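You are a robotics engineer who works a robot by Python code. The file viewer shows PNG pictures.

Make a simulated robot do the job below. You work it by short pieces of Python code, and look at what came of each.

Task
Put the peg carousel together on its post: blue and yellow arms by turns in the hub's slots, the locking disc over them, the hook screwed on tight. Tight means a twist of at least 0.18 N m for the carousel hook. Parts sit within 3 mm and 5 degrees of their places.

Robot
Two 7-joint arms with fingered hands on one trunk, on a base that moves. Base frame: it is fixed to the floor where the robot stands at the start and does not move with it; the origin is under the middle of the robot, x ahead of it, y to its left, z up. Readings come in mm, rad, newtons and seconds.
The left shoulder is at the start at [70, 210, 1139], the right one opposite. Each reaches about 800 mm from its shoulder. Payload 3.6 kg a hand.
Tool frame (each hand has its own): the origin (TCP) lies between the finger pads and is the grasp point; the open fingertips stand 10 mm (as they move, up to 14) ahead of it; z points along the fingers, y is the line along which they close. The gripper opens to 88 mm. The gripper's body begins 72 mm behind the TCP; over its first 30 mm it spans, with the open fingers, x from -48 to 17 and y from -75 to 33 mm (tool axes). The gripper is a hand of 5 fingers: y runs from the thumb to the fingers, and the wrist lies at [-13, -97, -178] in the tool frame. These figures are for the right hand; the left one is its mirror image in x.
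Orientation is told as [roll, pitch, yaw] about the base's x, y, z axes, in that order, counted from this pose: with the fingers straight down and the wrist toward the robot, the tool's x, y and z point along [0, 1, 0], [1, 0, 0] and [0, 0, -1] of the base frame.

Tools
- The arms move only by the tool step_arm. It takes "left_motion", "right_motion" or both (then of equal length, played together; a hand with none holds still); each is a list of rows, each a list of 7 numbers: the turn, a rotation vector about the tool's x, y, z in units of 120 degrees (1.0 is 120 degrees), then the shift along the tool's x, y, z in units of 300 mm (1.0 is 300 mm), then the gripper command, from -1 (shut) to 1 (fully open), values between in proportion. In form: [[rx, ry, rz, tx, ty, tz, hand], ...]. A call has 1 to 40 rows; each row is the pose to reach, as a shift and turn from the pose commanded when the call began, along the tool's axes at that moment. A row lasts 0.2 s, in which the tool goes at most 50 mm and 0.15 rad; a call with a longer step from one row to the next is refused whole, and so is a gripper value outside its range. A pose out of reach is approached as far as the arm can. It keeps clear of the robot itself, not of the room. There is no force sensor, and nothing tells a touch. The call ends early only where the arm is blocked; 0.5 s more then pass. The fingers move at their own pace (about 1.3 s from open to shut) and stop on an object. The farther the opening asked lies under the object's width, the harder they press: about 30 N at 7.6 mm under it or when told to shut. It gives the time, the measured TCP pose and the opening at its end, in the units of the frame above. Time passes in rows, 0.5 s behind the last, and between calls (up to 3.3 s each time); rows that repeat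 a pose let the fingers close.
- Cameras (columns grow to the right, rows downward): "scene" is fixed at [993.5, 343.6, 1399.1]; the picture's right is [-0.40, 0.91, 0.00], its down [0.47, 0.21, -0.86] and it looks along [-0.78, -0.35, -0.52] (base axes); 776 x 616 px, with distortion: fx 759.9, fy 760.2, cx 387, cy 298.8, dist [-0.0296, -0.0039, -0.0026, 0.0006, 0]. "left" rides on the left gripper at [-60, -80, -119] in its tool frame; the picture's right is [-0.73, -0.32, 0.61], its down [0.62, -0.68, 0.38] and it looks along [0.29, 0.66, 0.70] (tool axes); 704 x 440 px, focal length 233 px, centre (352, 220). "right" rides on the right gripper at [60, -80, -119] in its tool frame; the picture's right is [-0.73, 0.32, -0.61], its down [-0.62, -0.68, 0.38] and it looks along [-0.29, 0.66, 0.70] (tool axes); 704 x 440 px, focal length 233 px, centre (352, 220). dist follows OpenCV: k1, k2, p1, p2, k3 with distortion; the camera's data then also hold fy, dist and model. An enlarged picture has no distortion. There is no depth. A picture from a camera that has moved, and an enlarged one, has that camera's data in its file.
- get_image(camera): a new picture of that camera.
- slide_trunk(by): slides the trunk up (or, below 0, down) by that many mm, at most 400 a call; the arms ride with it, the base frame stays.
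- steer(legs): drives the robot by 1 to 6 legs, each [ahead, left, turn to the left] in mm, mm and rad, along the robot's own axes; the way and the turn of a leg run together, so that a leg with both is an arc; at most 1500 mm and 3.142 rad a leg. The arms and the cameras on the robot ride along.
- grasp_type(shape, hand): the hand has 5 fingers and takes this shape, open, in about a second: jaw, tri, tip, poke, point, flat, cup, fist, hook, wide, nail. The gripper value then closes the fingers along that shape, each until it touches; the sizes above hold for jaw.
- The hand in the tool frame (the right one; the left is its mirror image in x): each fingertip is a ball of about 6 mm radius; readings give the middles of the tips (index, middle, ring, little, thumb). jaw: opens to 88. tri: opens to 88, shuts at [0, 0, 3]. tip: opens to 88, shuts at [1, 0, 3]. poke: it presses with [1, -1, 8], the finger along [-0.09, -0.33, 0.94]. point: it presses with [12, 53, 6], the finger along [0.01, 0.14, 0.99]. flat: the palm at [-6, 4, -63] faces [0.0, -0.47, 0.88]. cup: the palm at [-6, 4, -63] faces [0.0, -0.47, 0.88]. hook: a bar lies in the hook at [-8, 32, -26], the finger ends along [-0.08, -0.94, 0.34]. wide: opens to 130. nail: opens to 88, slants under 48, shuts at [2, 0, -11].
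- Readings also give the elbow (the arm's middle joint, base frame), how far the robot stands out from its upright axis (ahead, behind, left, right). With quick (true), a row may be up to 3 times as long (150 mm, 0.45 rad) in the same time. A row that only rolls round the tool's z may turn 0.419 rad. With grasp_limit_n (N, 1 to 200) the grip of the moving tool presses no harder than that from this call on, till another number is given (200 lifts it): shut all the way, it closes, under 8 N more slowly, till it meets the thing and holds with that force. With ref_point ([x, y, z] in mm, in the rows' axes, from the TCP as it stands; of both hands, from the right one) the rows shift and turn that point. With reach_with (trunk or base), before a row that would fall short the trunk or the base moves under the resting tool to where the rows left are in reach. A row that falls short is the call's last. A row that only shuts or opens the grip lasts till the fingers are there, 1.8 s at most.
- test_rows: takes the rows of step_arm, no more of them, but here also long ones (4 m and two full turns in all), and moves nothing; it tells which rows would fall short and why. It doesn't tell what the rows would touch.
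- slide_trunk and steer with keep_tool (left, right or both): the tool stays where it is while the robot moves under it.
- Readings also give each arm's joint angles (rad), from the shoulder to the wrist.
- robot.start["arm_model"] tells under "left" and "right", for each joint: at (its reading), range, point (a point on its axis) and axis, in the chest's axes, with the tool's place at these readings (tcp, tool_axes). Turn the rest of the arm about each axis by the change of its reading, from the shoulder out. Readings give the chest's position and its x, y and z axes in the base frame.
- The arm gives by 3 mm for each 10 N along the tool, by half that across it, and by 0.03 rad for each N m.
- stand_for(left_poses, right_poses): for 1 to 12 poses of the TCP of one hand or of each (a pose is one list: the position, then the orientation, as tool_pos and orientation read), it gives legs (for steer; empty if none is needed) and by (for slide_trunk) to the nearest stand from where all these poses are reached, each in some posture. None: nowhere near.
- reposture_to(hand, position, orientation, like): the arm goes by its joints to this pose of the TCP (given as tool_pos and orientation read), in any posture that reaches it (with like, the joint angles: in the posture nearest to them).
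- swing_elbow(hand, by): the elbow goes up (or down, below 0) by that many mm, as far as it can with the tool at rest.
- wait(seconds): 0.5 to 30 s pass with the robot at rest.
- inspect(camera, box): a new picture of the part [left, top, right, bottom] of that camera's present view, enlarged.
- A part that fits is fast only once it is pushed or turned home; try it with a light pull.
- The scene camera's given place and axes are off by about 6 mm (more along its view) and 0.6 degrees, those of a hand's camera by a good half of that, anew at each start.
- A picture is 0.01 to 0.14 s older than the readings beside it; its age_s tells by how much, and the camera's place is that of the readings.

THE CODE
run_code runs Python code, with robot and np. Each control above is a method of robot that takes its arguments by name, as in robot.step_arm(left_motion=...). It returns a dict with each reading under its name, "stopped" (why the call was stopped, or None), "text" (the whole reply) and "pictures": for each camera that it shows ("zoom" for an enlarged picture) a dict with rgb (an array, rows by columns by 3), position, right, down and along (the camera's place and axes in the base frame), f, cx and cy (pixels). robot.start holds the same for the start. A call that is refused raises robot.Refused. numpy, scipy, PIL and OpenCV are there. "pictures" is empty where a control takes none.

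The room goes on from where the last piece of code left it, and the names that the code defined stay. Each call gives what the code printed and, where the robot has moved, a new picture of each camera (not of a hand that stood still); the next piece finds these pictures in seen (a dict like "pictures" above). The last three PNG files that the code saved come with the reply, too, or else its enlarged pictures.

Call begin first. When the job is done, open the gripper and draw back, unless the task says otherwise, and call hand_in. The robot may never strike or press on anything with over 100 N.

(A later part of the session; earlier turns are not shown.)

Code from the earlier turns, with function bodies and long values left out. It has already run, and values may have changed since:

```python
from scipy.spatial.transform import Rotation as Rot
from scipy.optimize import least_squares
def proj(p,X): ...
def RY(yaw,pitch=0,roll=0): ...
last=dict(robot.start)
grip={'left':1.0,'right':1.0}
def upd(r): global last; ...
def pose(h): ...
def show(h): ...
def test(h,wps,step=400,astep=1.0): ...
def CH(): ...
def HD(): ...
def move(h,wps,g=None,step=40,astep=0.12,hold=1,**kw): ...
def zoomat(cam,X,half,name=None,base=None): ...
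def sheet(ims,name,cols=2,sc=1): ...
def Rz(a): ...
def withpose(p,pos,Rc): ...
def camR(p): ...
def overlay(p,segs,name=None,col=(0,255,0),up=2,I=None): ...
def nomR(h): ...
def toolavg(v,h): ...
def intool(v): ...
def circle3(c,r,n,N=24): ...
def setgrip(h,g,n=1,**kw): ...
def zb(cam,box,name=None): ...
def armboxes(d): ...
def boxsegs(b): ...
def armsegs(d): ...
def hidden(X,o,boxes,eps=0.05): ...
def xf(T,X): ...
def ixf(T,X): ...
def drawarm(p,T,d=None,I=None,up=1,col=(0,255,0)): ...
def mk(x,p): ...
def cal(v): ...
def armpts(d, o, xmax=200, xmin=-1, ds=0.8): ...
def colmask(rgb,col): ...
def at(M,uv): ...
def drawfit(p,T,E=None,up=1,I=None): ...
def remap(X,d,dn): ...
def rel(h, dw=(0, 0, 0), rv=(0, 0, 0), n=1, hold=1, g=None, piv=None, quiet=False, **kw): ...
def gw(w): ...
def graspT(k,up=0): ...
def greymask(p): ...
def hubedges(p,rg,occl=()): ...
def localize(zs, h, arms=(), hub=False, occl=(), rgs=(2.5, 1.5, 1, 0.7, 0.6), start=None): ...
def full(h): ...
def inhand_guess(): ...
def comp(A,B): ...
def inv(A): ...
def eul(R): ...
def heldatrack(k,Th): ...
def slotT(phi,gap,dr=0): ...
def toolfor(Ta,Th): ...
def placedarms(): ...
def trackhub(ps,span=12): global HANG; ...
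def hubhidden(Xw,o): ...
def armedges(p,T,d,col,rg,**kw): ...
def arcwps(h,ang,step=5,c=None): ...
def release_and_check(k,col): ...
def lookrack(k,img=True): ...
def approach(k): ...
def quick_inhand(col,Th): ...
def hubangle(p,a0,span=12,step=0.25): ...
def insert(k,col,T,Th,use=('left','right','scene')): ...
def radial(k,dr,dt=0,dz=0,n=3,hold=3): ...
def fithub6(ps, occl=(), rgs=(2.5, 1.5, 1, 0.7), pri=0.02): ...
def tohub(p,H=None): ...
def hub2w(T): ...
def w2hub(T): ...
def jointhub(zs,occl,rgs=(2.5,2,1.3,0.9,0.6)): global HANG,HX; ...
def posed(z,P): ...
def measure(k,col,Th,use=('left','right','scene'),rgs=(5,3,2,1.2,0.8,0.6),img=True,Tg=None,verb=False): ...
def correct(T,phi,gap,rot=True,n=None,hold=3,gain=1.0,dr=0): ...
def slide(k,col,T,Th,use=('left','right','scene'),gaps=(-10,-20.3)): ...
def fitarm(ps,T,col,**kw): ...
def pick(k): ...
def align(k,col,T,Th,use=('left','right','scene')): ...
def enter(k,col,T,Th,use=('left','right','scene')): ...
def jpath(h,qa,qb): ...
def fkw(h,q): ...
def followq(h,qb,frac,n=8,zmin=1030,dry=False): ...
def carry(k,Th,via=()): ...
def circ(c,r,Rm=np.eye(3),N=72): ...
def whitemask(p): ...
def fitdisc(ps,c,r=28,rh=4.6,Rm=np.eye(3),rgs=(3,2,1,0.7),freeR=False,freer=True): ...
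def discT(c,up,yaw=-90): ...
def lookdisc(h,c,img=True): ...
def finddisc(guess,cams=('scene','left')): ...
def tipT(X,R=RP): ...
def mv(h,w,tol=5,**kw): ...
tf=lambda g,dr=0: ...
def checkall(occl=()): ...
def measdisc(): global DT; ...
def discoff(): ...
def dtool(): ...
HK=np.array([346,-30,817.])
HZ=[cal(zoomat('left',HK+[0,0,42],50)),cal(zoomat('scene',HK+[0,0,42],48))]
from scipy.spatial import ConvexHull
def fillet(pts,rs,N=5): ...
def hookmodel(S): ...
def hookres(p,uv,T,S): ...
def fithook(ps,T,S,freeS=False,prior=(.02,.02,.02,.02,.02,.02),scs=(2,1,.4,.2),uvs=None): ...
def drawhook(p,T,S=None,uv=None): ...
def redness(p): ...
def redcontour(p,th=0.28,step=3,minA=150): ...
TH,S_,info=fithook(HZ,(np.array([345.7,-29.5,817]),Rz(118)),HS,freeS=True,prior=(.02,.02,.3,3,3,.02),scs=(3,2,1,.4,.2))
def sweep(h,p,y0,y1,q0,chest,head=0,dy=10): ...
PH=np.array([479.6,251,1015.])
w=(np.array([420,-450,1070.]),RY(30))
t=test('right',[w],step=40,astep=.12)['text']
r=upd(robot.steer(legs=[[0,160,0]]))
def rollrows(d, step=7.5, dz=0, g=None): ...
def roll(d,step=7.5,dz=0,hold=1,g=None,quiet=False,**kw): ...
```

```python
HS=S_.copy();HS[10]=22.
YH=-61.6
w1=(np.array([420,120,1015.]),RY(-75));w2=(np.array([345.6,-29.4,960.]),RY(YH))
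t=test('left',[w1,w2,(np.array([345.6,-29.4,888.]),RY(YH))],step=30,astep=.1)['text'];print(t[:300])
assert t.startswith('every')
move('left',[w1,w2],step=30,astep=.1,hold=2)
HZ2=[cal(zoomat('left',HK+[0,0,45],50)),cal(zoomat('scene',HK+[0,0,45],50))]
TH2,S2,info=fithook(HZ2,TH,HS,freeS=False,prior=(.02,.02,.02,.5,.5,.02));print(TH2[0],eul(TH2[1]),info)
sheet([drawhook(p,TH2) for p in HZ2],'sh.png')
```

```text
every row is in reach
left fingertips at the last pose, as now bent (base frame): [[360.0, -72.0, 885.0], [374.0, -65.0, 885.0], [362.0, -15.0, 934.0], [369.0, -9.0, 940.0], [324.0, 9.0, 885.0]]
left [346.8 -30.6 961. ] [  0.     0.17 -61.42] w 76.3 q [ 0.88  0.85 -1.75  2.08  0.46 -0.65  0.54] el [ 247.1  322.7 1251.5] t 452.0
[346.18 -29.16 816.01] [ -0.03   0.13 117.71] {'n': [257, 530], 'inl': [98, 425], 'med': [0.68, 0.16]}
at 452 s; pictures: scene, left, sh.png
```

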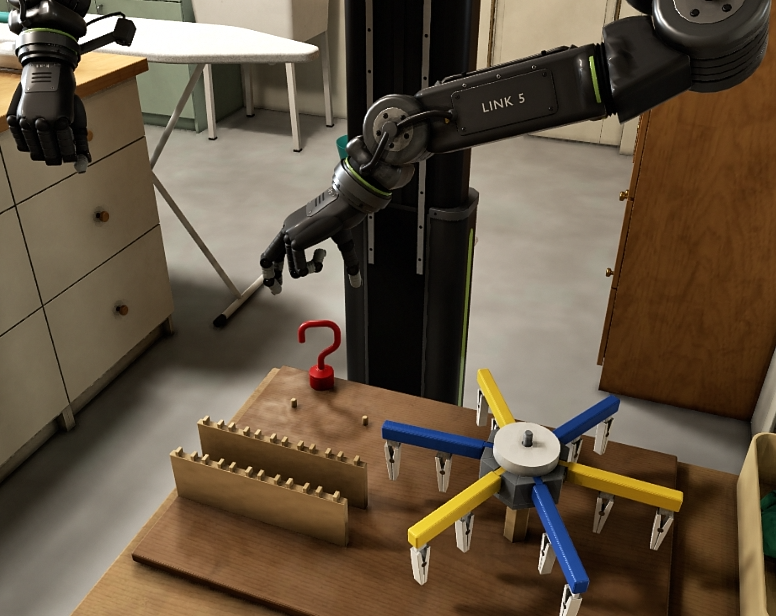

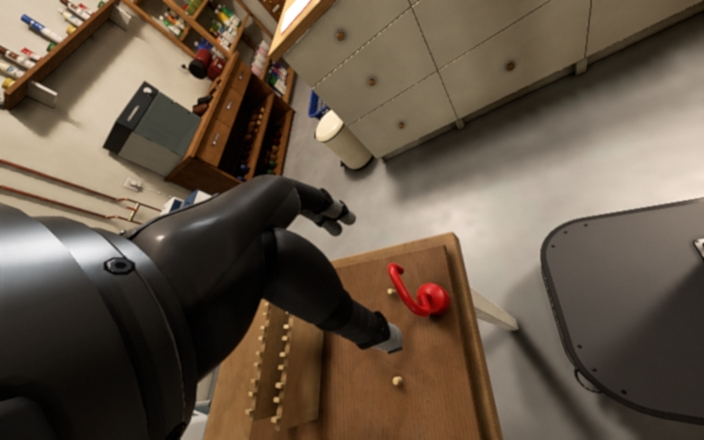

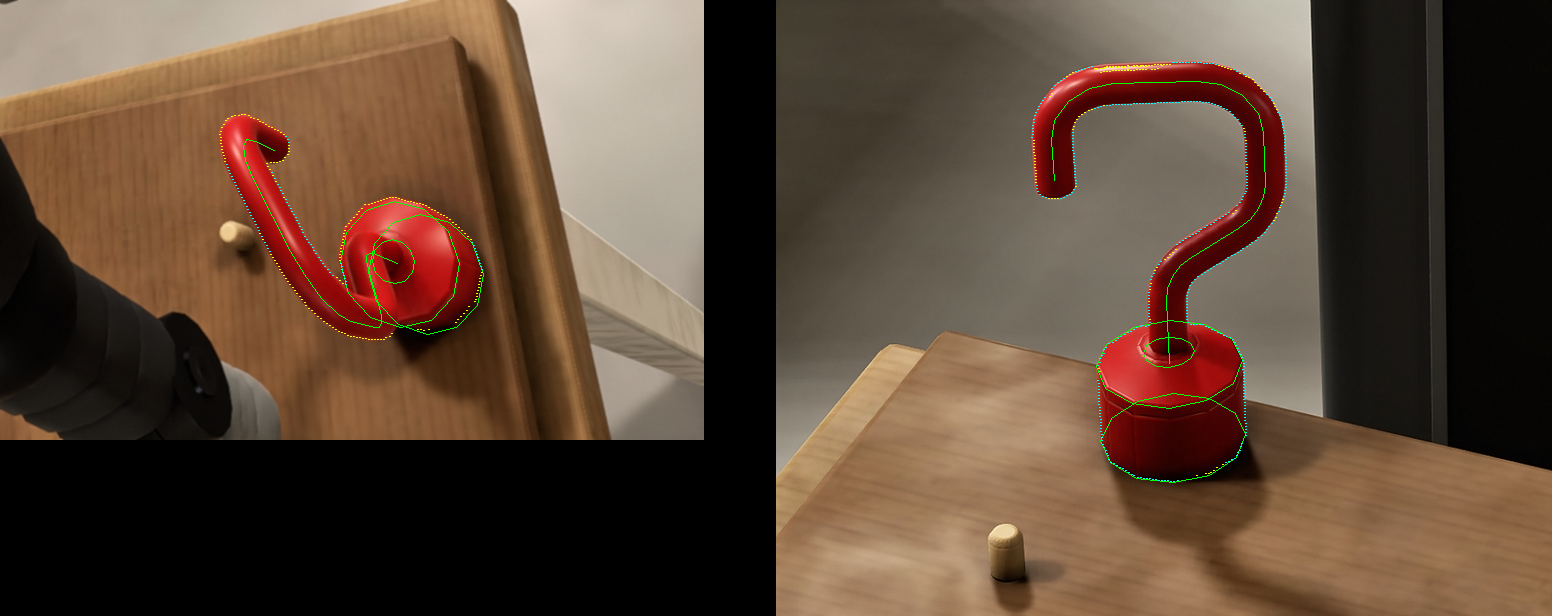

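```python
def hulld(p,uv,V):
    v=proj(p,V);h=ConvexHull(v);return (uv@h.equations[:,:2].T+h.equations[:,2]).max(1)*((V.mean(0)-p['position'])@p['along'])/p['f']
def hookres(p,uv,T,S):
    C,rho,V=hookmodel(S);t=np.linspace(0,2*np.pi,25)[:-1];ring=np.c_[rho*np.cos(t),rho*np.sin(t),0*t]
    E_=np.r_[C[-1]+ring,C[-2]+ring];C=C[:-1]
    C=T[0]+C@T[1].T;V=T[0]+V@T[1].T;E_=T[0]+E_@T[1].T
    d=np.array(p['along'])+np.outer((uv[:,0]-p['cx'])/p['f'],p['right'])+np.outer((uv[:,1]-p['cy'])/p['f'],p['down']);d/=np.linalg.norm(d,axis=1)[:,None]
    A=C[:-1]-p['position'];E=C[1:]-C[:-1]
    dA=d@A.T;dE=d@E.T;AE=(A*E).sum(1)-dA*dE;EE=(E*E).sum(1)-dE*dE;AA=(A*A).sum(1)-dA*dA
    t=np.clip(-AE/(EE+1e-9),0,1);dw=np.sqrt(np.maximum(AA+2*t*AE+t*t*EE,0)).min(1)-rho
    return np.minimum(np.minimum(dw,hulld(p,uv,E_)),hulld(p,uv,V))
def adj(p,x):
    return withpose(p,p['position']+x[:3],Rot.from_rotvec(x[3:6]/100).as_matrix()@camR(p))
def fitshape(ps,T,S,scs=(1,.4,.2)):
    uvs=[redcontour(p) for p in ps];hs=[i for i,p in enumerate(ps) if p['cam']!='scene']
    def un(x):
        q=list(ps)
        for j,i in enumerate(hs): q[i]=adj(ps[i],x[18+6*j:24+6*j])
        return (T[0]+x[:3],Rot.from_rotvec(np.radians(x[3:6])).as_matrix()@T[1]),S+x[6:18],q
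    x=np.zeros(18+6*len(hs))
    for sc in scs:
        def res(x):
            T_,S_,q=un(x);e=np.concatenate([hookres(p,uv,T_,S_) for p,uv in zip(q,uvs)])
            return np.r_[np.sign(e)*sc*np.sqrt(np.log1p((e/sc)**2)),x[:6]*[.02,.02,.02,10,10,.02],x[6:18]*np.r_[[.02]*10,3,.02],x[18:]*np.tile([.3,.3,.3,2,2,2],len(hs))]
        x=least_squares(res,x,max_nfev=25).x
    T_,S_,q=un(x);print(x[18:].reshape(-1,6),[round(float(np.median(abs(hookres(p,uv,T_,S_)))),3) for p,uv in zip(q,uvs)]);return T_,S_,q
S0=HS.copy();S0[5]=62.5
TH3,S3,q=fitshape(HZ+HZ2,(TH[0],Rz(118)),S0);print(TH3[0],eul(TH3[1]),S3)
sheet([drawhook(p,TH3,S3) for p in q],'sh.png')
```

```text
[[-0.11  0.4  -0.25 -0.13 -0.5  -0.07]
 [-0.18  1.68 -0.77 -0.1  -0.11 -0.05]] [0.094, 0.134, 0.086, 0.135]
[346.39 -28.91 816.43] [  0.04   0.01 118.48] [41.36 20.84 55.79 87.59 20.93 63.86  3.84 12.29 14.93 18.85 22.   -0.49]
at 452 s; pictures: sh.png
```

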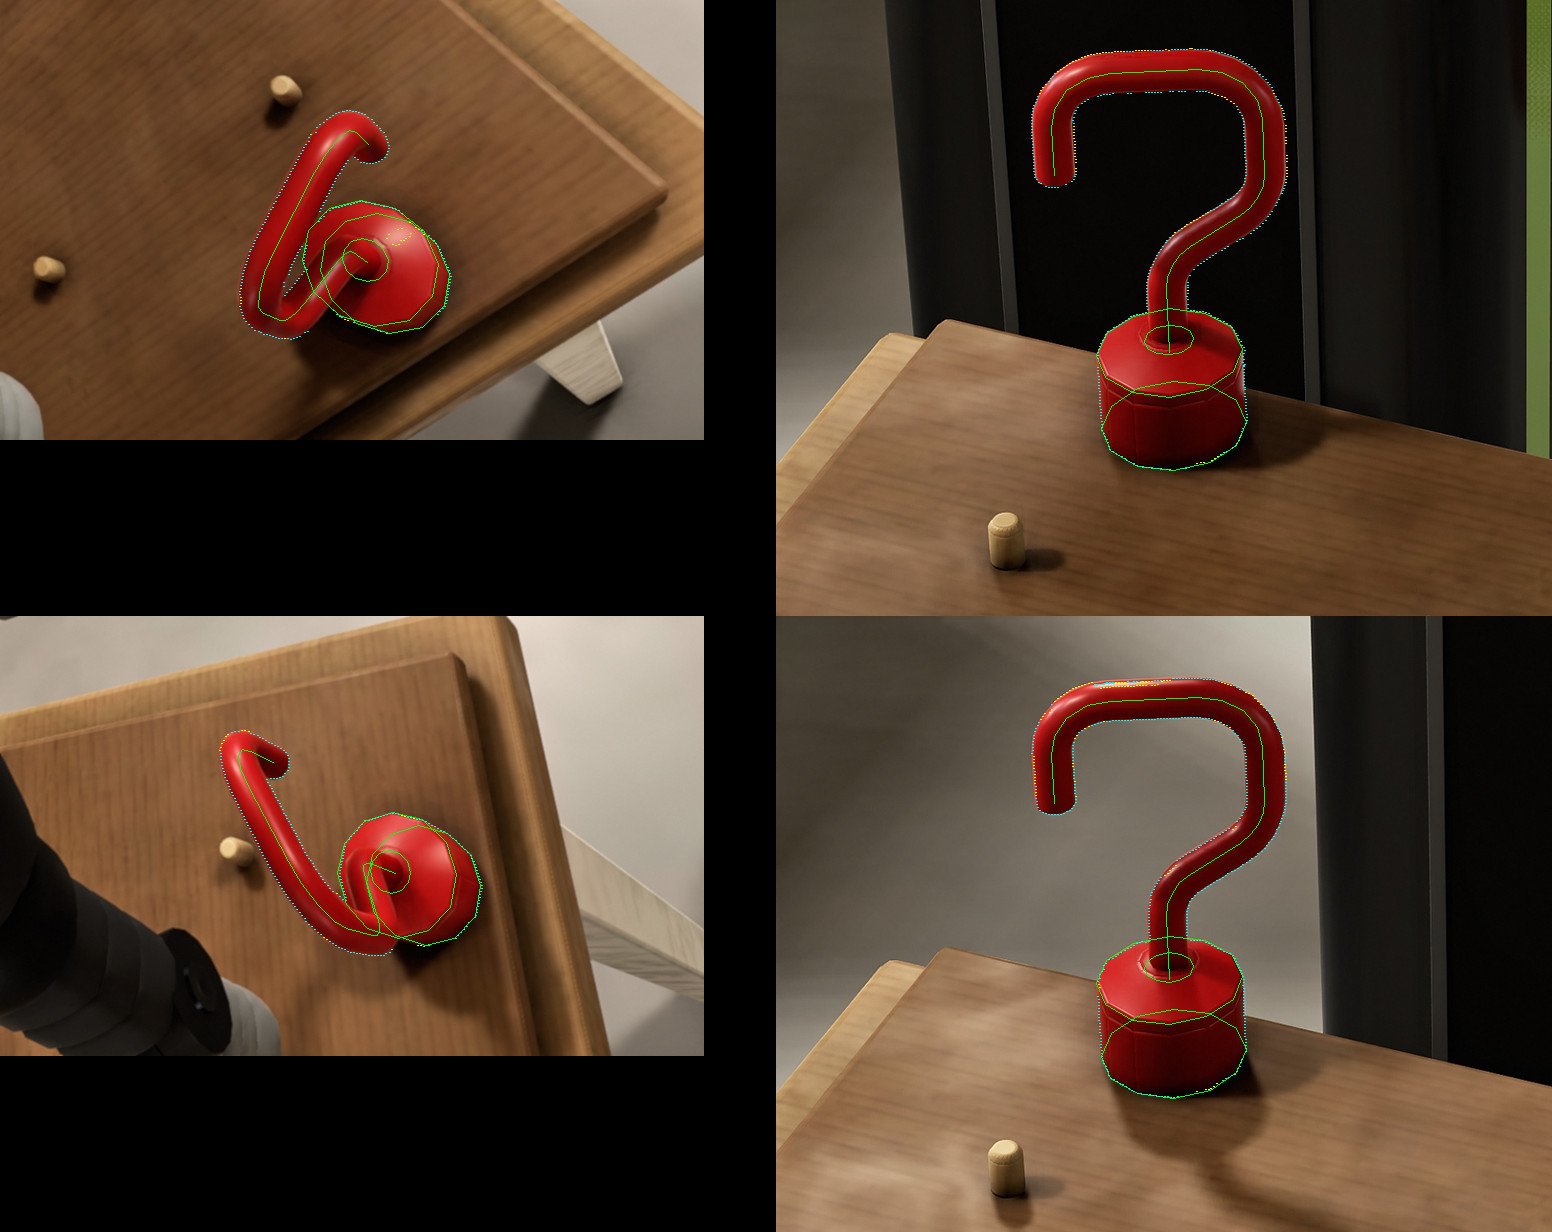

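```python
HS=S3.copy();TH=TH3
def hooktool(Tg,prior=(.02,.02,.02,.3,.3,.02),half=52,scs=(2,1,.4,.2),z=None,draw=True):
    # Tg: guess of the hook in the tool frame
    if z is None:
        p,R=pose('left');z=zoomat('left',p+R@(Tg[0]+Tg[1]@[0,0,48]),half)
    q=intool(z);T,_,info=fithook([q],Tg,HS,prior=prior,scs=scs)
    T_g=T[0]+T[1]@[0,0,70.5];ax=T[1][:,2];u=T[1][:,0]
    print('hook in tool: base',T[0],'grip centre',T_g,'lean x,y deg',np.degrees(ax[:2]),'plane deg',round(np.degrees(np.arctan2(u[0],abs(u[1]))),1),info)
    return T,z,(drawhook(q,T) if draw else None)
def w2t(T): return comp(inv(pose('left')),T)
Tt,z,I=hooktool(w2t(TH))
p,R=pose('left')
want=np.array([-0.8,1.2]);g=Tt[0]+Tt[1]@[0,0,70.5]
d=R@np.r_[g[:2]-want,0];print(d)
rel('left',(d[0],d[1],-45),n=3,hold=2)
Tt,z,I=hooktool(w2t(TH));I.save('a.png')
```

```text
hook in tool: base [ -0.93  -0.49 143.57] grip centre [-0.83 -0.48 73.07] lean x,y deg [0.08 0.01] plane deg -0.1 {'n': [247], 'inl': [245], 'med': [0.09]}
[-0.83  1.46  0.01]
left [346.4 -29.9 913.3] [  0.06   0.23 -61.54] w 76.3 q [ 0.78  0.8  -1.74  1.94  0.39 -0.56  0.53] el [ 237.7  309.  1230. ] t 453.0
hook in tool: base [ 0.24  1.09 98.27] grip centre [ 0.29  1.17 27.77] lean x,y deg [0.04 0.06] plane deg -0.1 {'n': [276], 'inl': [276], 'med': [0.09]}
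at 453 s; pictures: scene, left, a.png
```

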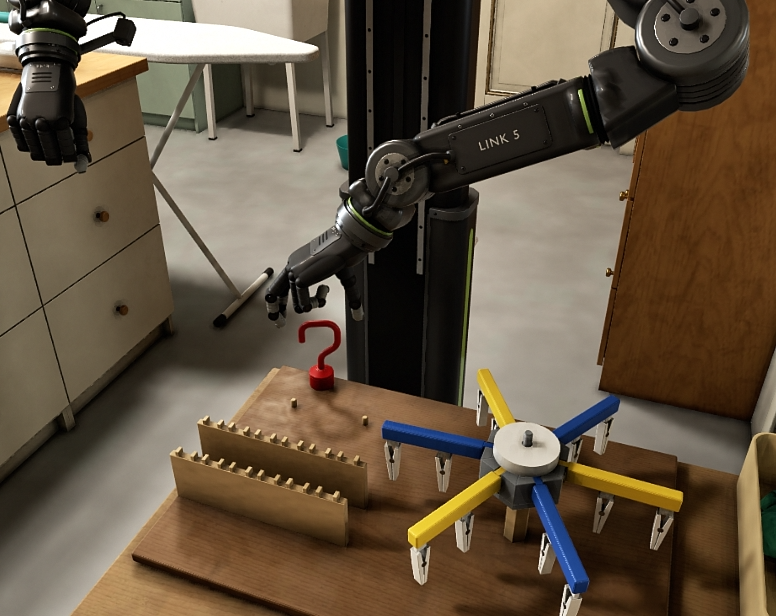

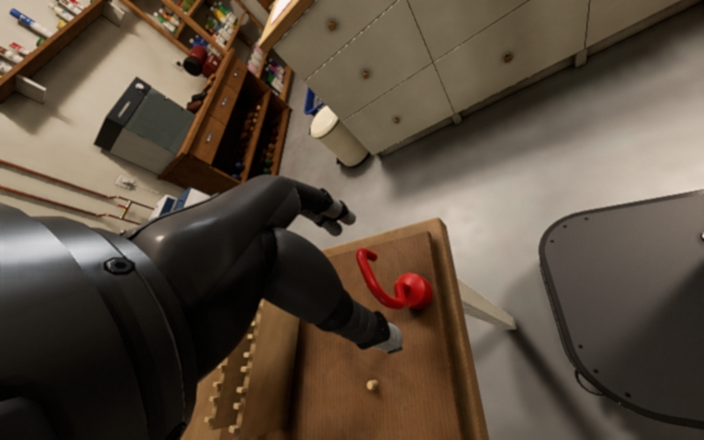

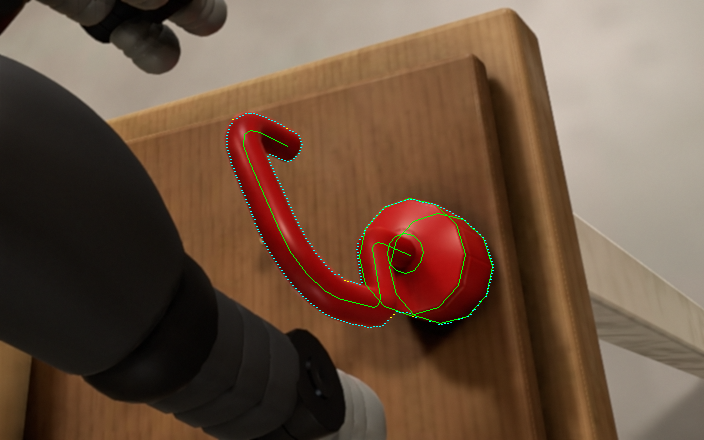

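```python
p,R=pose('left');g=Tt[0]+Tt[1]@[0,0,70.5]
d=R@np.r_[g[:2]-want,g[2]-3.3];print(d)
rel('left',d,n=3,hold=2)
setgrip('left',gw(60),n=1,grasp_limit_n=6)
Tt,z,I=hooktool(w2t(TH));zs_=zoomat('scene',TH[0]+[0,0,60],55)
sheet([I,zs_['rgb']],'sh.png')
```

```text
[  0.92   0.64 -24.47]
left [347.  -27.4 891. ] [  0.06   0.23 -61.54] w 76.3 q [ 0.74  0.77 -1.74  1.85  0.36 -0.51  0.53] el [ 235.1  304.5 1222. ] t 454.1
left [347.1 -27.3 891.1] [  0.06   0.23 -61.54] w 61.3 q [ 0.74  0.77 -1.74  1.85  0.36 -0.51  0.53] el [ 235.1  304.5 1222. ] t 455.4
  tips [[-7.0, 35.3, 3.2], [7.2, 35.8, 2.6], [21.2, -5.1, -45.9], [31.1, -7.0, -51.3], [0.4, -37.0, 2.6]]
hook in tool: base [-1.06  1.72 74.05] grip centre [-1.06  1.82  3.55] lean x,y deg [0.   0.08] plane deg -0.1 {'n': [287], 'inl': [279], 'med': [0.1]}
at 455 s; pictures: scene, left, sh.png
```

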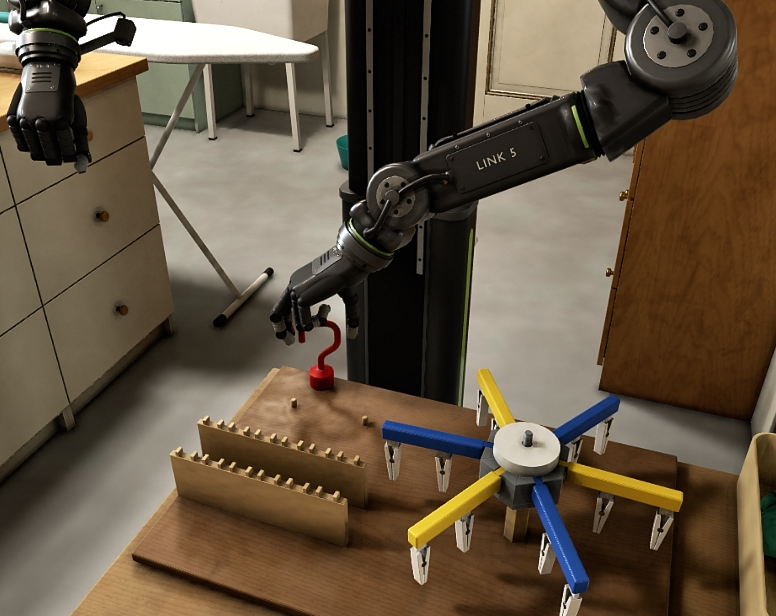

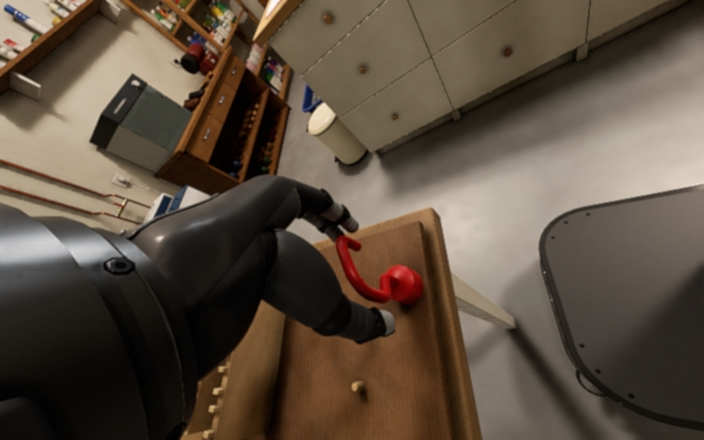

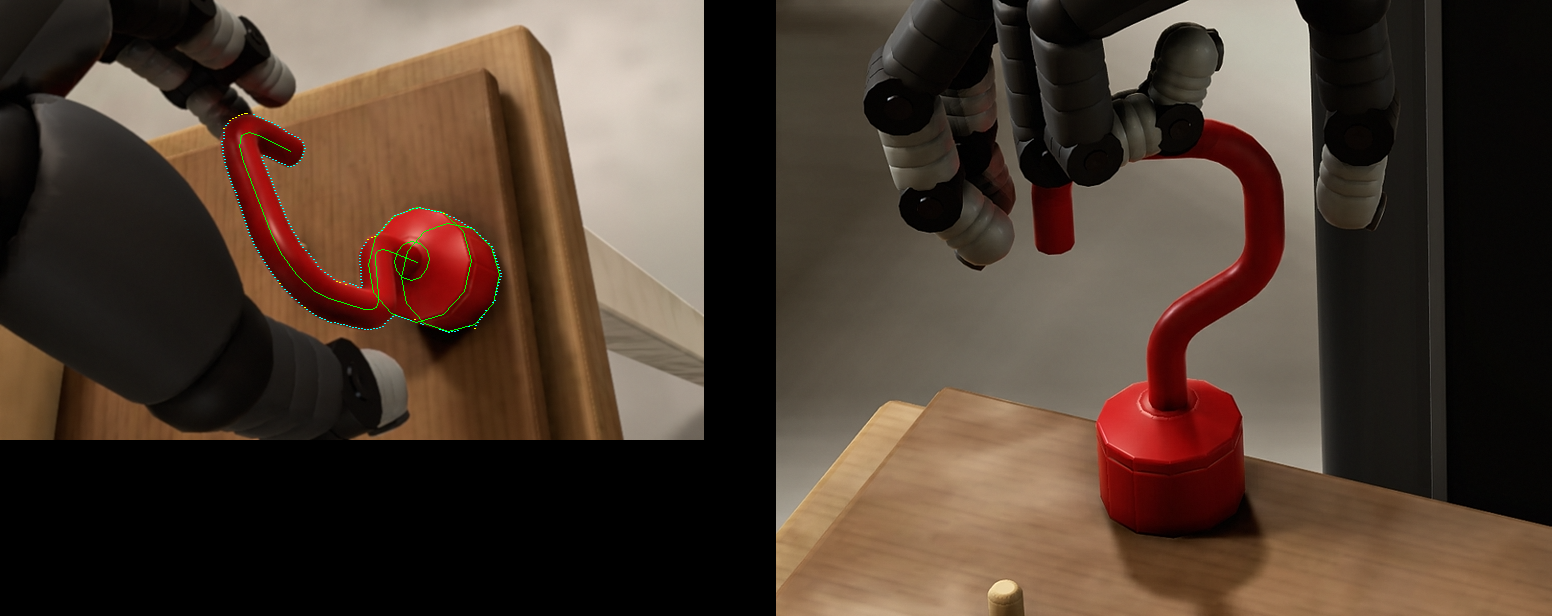

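```python
p,R=pose('left');rel('left',R@np.array([-1.1,0.8,0]),n=1,hold=1)
setgrip('left',-1,n=2,grasp_limit_n=6)
Tt,z,I=hooktool(Tt);print(last['left_gripper_width'])
setgrip('left',-1,n=2,grasp_limit_n=10)
Tt,z,I=hooktool(Tt);zs_=zoomat('scene',TH[0]+[0,0,60],55)
sheet([I,zs_['rgb']],'sh.png')
```

```text
left [346.2 -28.8 890.3] [  0.11   0.23 -61.54] w 61.3 q [ 0.74  0.77 -1.74  1.85  0.36 -0.51  0.53] el [ 235.1  304.5 1222. ] t 455.9
left [346.2 -28.8 890.2] [  0.06   0.23 -61.54] w 38.6 q [ 0.74  0.76 -1.74  1.85  0.36 -0.51  0.53] el [ 232.8  303.1 1219.4] t 457.5
  tips [[-6.4, 24.8, 4.1], [8.2, 24.4, 2.6], [20.5, -5.8, -48.5], [30.4, -6.7, -54.0], [0.0, -28.2, 3.4]]
hook in tool: base [-2.05  0.83 73.38] grip centre [-0.96  1.48  2.89] lean x,y deg [0.89 0.53] plane deg -0.9 {'n': [280], 'inl': [235], 'med': [0.12]}
38.6
left [346.2 -28.9 890.2] [  0.11   0.23 -61.54] w 22.0 q [ 0.74  0.76 -1.74  1.85  0.36 -0.51  0.53] el [ 232.8  303.1 1219.4] t 458.5
  tips [[-6.9, 12.7, 2.0], [7.9, 13.4, 1.7], [20.4, -5.5, -53.6], [30.9, -4.6, -59.2], [-0.7, -13.9, 0.6]]
hook in tool: base [-16.16  15.85  70.22] grip centre [-4.14 16.14  0.76] lean x,y deg [9.77 0.24] plane deg 2.0 {'n': [266], 'inl': [191], 'med': [0.17]}
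at 459 s; pictures: scene, left, sh.png
```

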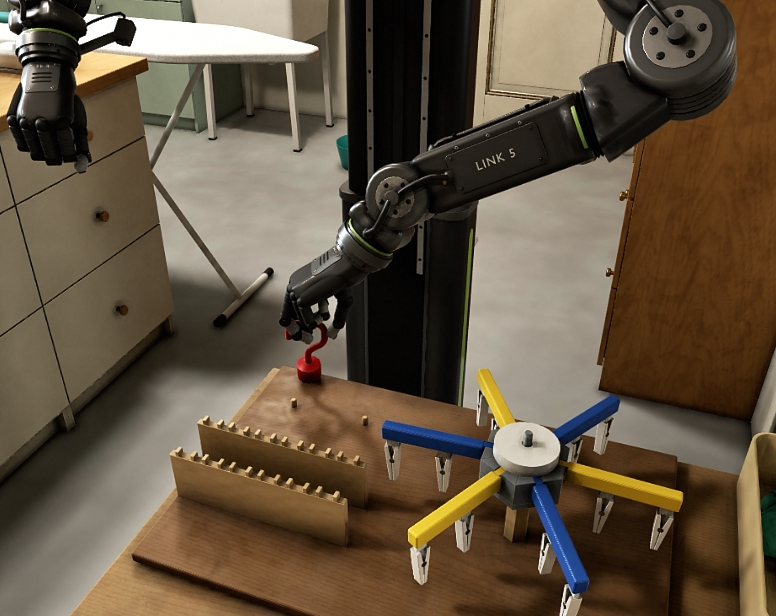

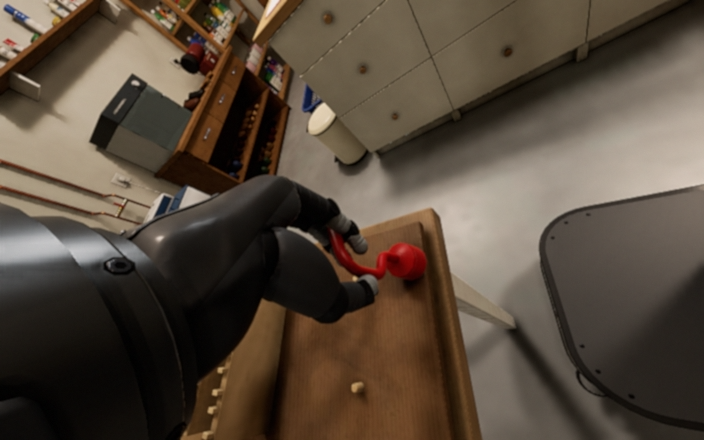

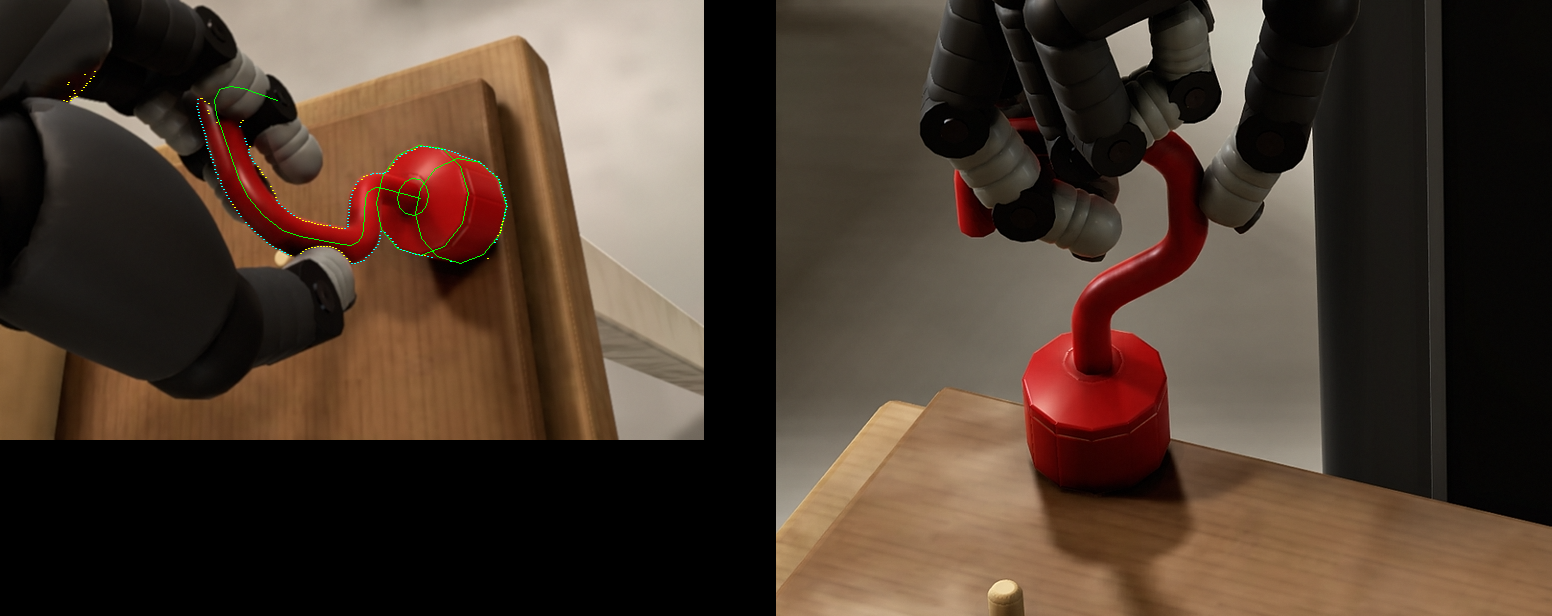

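```python
Tt,z,I=hooktool(Tt,prior=(.02,.02,.02,.02,.02,.02))
Tw=comp(pose('left'),Tt);print(Tw[0],eul(Tw[1]))
p,R=pose('left')
zs_=zoomat('scene',Tw[0]+[0,0,55],50);zr=zoomat('right',Tw[0]+[0,0,55],55);zl=zoomat('left',p+R@np.array([0,20,-5.]),30)
T2,_,info=fithook([cal(zs_),cal(z)],Tw,HS,scs=(2,1,.5));print(T2[0],eul(T2[1]),info)
def tipsegs(q):
    p,R=pose('left');return np.concatenate([circle3(p+R@np.array(t),6,q['along']) for t in last['left_fingertips']])
sheet([overlay(cal(zs_),tipsegs(cal(zs_)),up=1),zr['rgb'],overlay(cal(zl),tipsegs(cal(zl)),up=1),drawhook(cal(zs_),T2)],'sh.png')
```

```text
hook in tool: base [-16.05  16.29  71.1 ] grip centre [-3.62 16.62  1.71] lean x,y deg [10.1   0.27] plane deg 1.8 {'n': [284], 'inl': [207], 'med': [0.17]}
[339.85 -50.56 819.  ] [ 10.05  -0.18 116.64]
[339.93 -49.9  818.94] [  9.86   0.36 116.76] {'n': [338, 284], 'inl': [270, 179], 'med': [0.16, 0.28]}
at 459 s; pictures: sh.png
```

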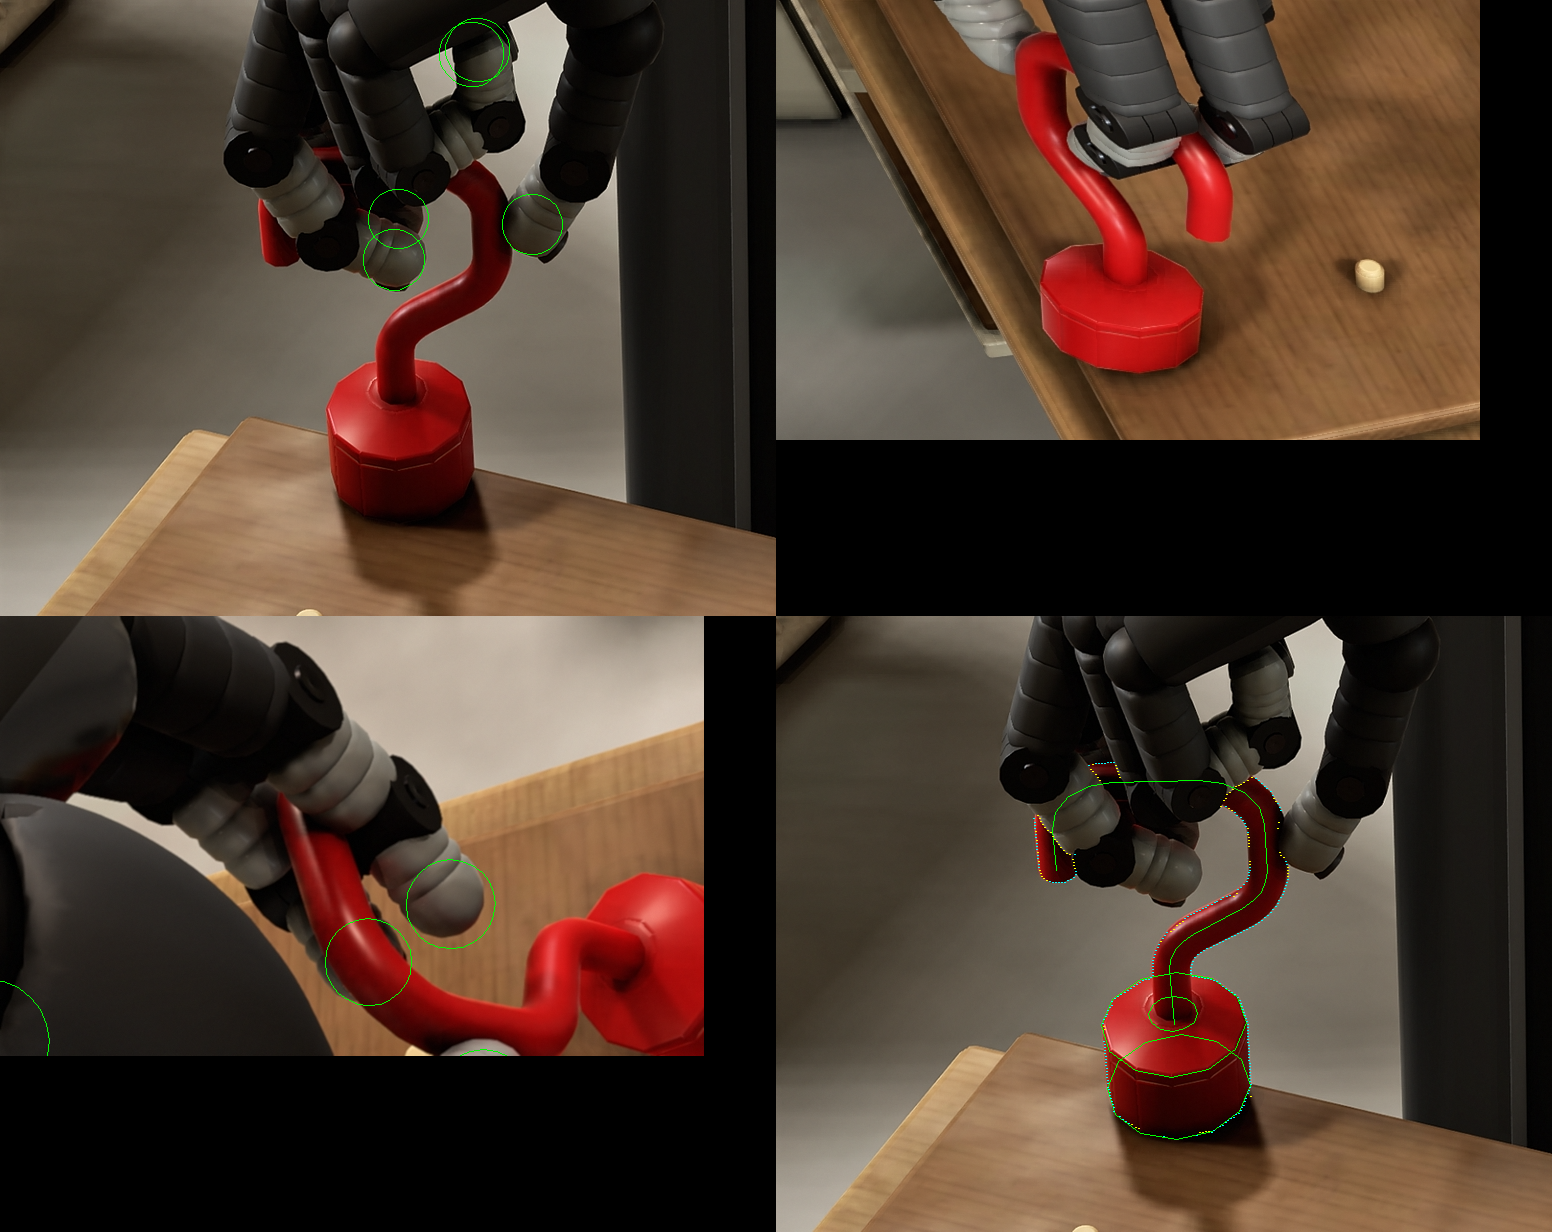

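```python
def upright(Tw):
    a=Tw[1][:,2];v=np.cross(a,[0,0,1.]);return np.degrees(v/np.linalg.norm(v)*np.arcsin(np.linalg.norm(v)))
rv=upright(T2);print(rv)
rel('left',(0,0,-0.3),rv=rv,piv=T2[0],n=5,hold=2)
Tt,z,I=hooktool(Tt,prior=(.02,.02,.02,.02,.02,.02));Tw=comp(pose('left'),Tt);print(Tw[0],eul(Tw[1]),last['left_fingertips'])
zs_=zoomat('scene',Tw[0]+[0,0,50],55);sheet([I,zs_['rgb']],'sh.png')
```

```text
[ 4.76 -8.65  0.  ]
left [335.  -37.  891.2] [ 10.26   0.06 -61.48] w 5.4 q [ 0.61  0.75 -1.66  1.93  0.04 -0.7   0.62] el [ 211.6  296.6 1195.4] t 460.8
hook in tool: base [-13.31  25.4   71.51] grip centre [-4.5  21.85  1.65] lean x,y deg [ 7.16 -2.89] plane deg 10.8 {'n': [256], 'inl': [187], 'med': [0.13]}
[346.78 -59.43 818.44] [ -3.57   2.17 107.13] [[-7.4, 6.5, 3.2], [7.9, 4.4, 2.3], [21.1, -4.0, -54.2], [30.9, -4.6, -59.2], [0.1, -7.9, 1.1]]
at 461 s; pictures: scene, left, sh.png
```

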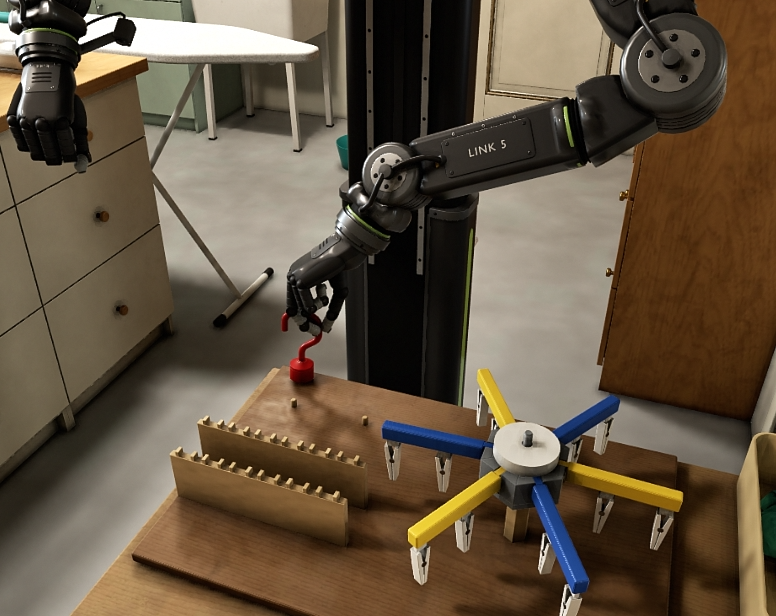

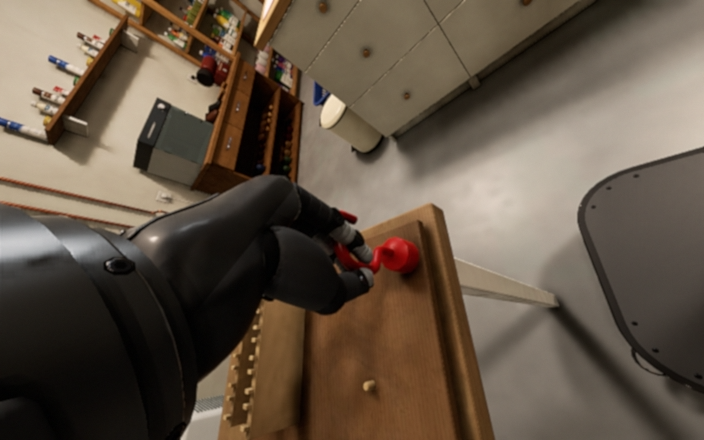

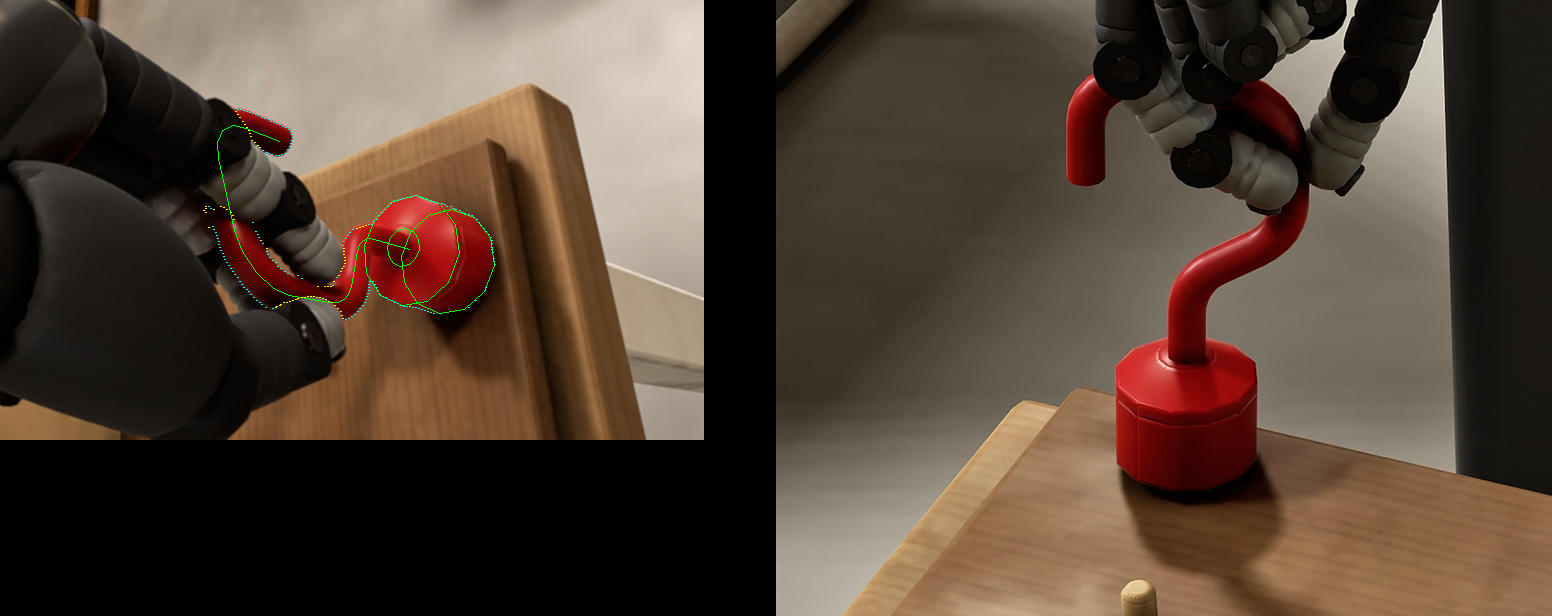

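```python
def hookworld(Tt,draw=True):
    Tt,z,I=hooktool(Tt,prior=(.02,.02,.02,.02,.02,.02));Tw=comp(toolavg(z,'left'),Tt)
    zs_=zoomat('scene',Tw[0]+Tw[1]@[0,0,48],55)
    T2,_,info=fithook([cal(zs_),cal(z)],Tw,HS,scs=(1.5,.8,.5));print('  world',Tw[0],eul(Tw[1]),'| two views',T2[0],eul(T2[1]),'w',last['left_gripper_width'])
    if draw: sheet([I,drawhook(cal(zs_),T2)],'sh.png')
    return Tt,T2
upd(robot.wait(seconds=1))
Tt,T2=hookworld(Tt)
rel('left',(4,10,0),rv=upright(T2),piv=T2[0],n=4,hold=2)
Tt,T2=hookworld(Tt);print(last['left_fingertips'])
```

```text
hook in tool: base [-13.3   25.33  71.32] grip centre [-4.58 21.71  1.45] lean x,y deg [ 7.09 -2.94] plane deg 10.8 {'n': [276], 'inl': [200], 'med': [0.13]}
  world [346.77 -58.6  818.48] [ -3.61   2.2  107.14] | two views [346.02 -57.13 818.03] [ -4.22   2.41 105.47] w 5.4
left [344.8 -26.3 891.2] [  6.53   3.44 -61.59] w 4.1 q [ 0.7   0.75 -1.71  1.9   0.24 -0.68  0.55] el [ 230.4  298.5 1210.8] t 463.2
hook in tool: base [-11.79  26.71  71.48] grip centre [-4.32 21.78  1.55] lean x,y deg [ 6.07 -4.  ] plane deg 9.7 {'n': [256], 'inl': [186], 'med': [0.14]}
  world [352.53 -48.03 818.05] [ -0.6    0.55 108.2 ] | two views [351.98 -47.34 817.84] [ -0.9    1.08 107.01] w 4.1
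[[-7.4, 6.5, 3.2], [7.9, 4.8, 2.1], [21.1, -4.0, -54.2], [30.9, -4.6, -59.2], [-1.6, -8.0, 1.8]]
at 463 s; pictures: scene, left, sh.png
```

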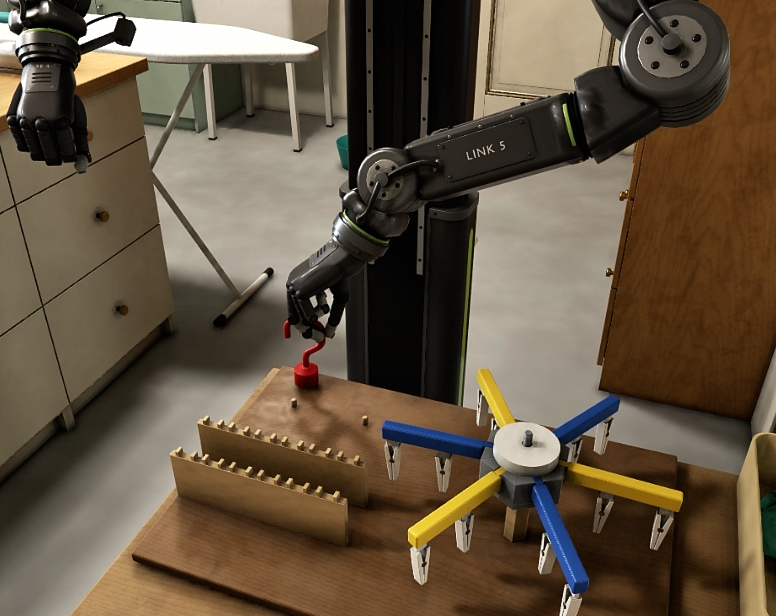

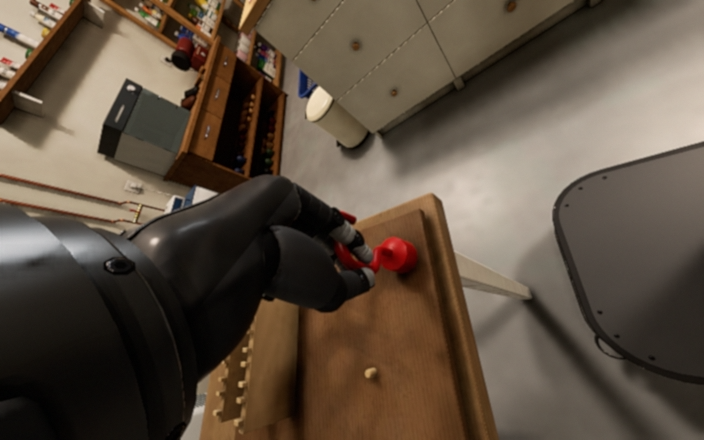

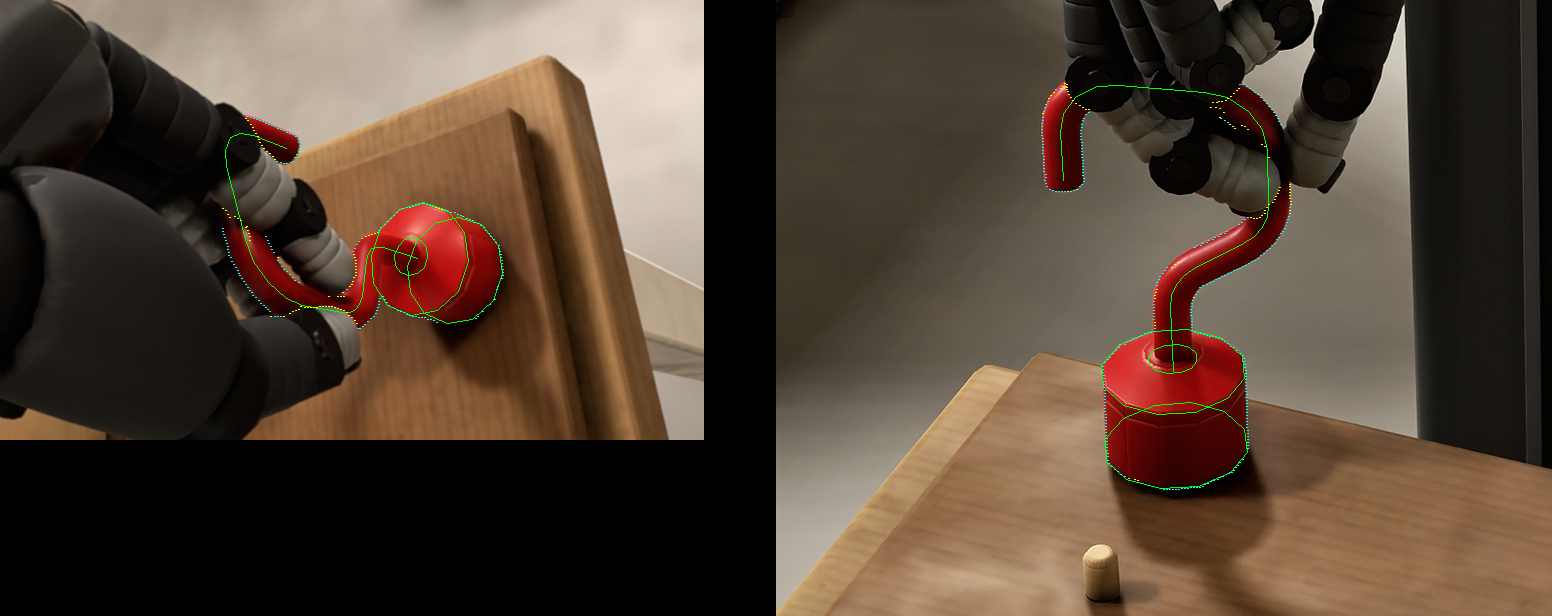

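```python
rel('left',(8,54,1.5),n=6,hold=1)
Tt,T2=hookworld(Tt,False)
rel('left',(430-T2[0][0],7-T2[0][1],0),n=7,hold=2)
Tt,T2=hookworld(Tt);print(last['left_fingertips'])
```

```text
left [353.4  26.9 894.1] [  6.53   3.32 -61.54] w 4.1 q [ 0.74  0.89 -1.73  1.91  0.3  -0.55  0.48] el [ 218.   331.2 1236.6] t 464.9
hook in tool: base [-11.01  26.77  71.69] grip centre [-4.12 21.96  1.69] lean x,y deg [ 5.6  -3.91] plane deg 9.4 {'n': [263], 'inl': [191], 'med': [0.14]}
  world [362.18   6.04 820.01] [ -1.03   0.43 108.56] | two views [361.55   6.74 820.36] [ -1.49   1.12 107.57] w 4.1
left [421.7  27.7 893.8] [  6.47   3.44 -61.65] w 3.5 q [ 0.94  0.79 -1.84  1.72  0.55 -0.43  0.37] el [ 260.4  308.5 1252. ] t 466.8
hook in tool: base [-9.99 26.57 71.59] grip centre [-4.36 21.94  1.47] lean x,y deg [ 4.58 -3.76] plane deg 9.4 {'n': [260], 'inl': [187], 'med': [0.14]}
  world [431.23   7.61 819.98] [ -1.97   0.01 108.55] | two views [430.64   8.08 820.59] [ -2.28   0.71 108.04] w 3.5
[[-7.4, 6.5, 3.2], [7.9, 4.8, 2.1], [21.1, -4.0, -54.2], [30.9, -4.6, -59.2], [-1.1, -7.2, 2.3]]
at 467 s; pictures: scene, left, sh.png
```

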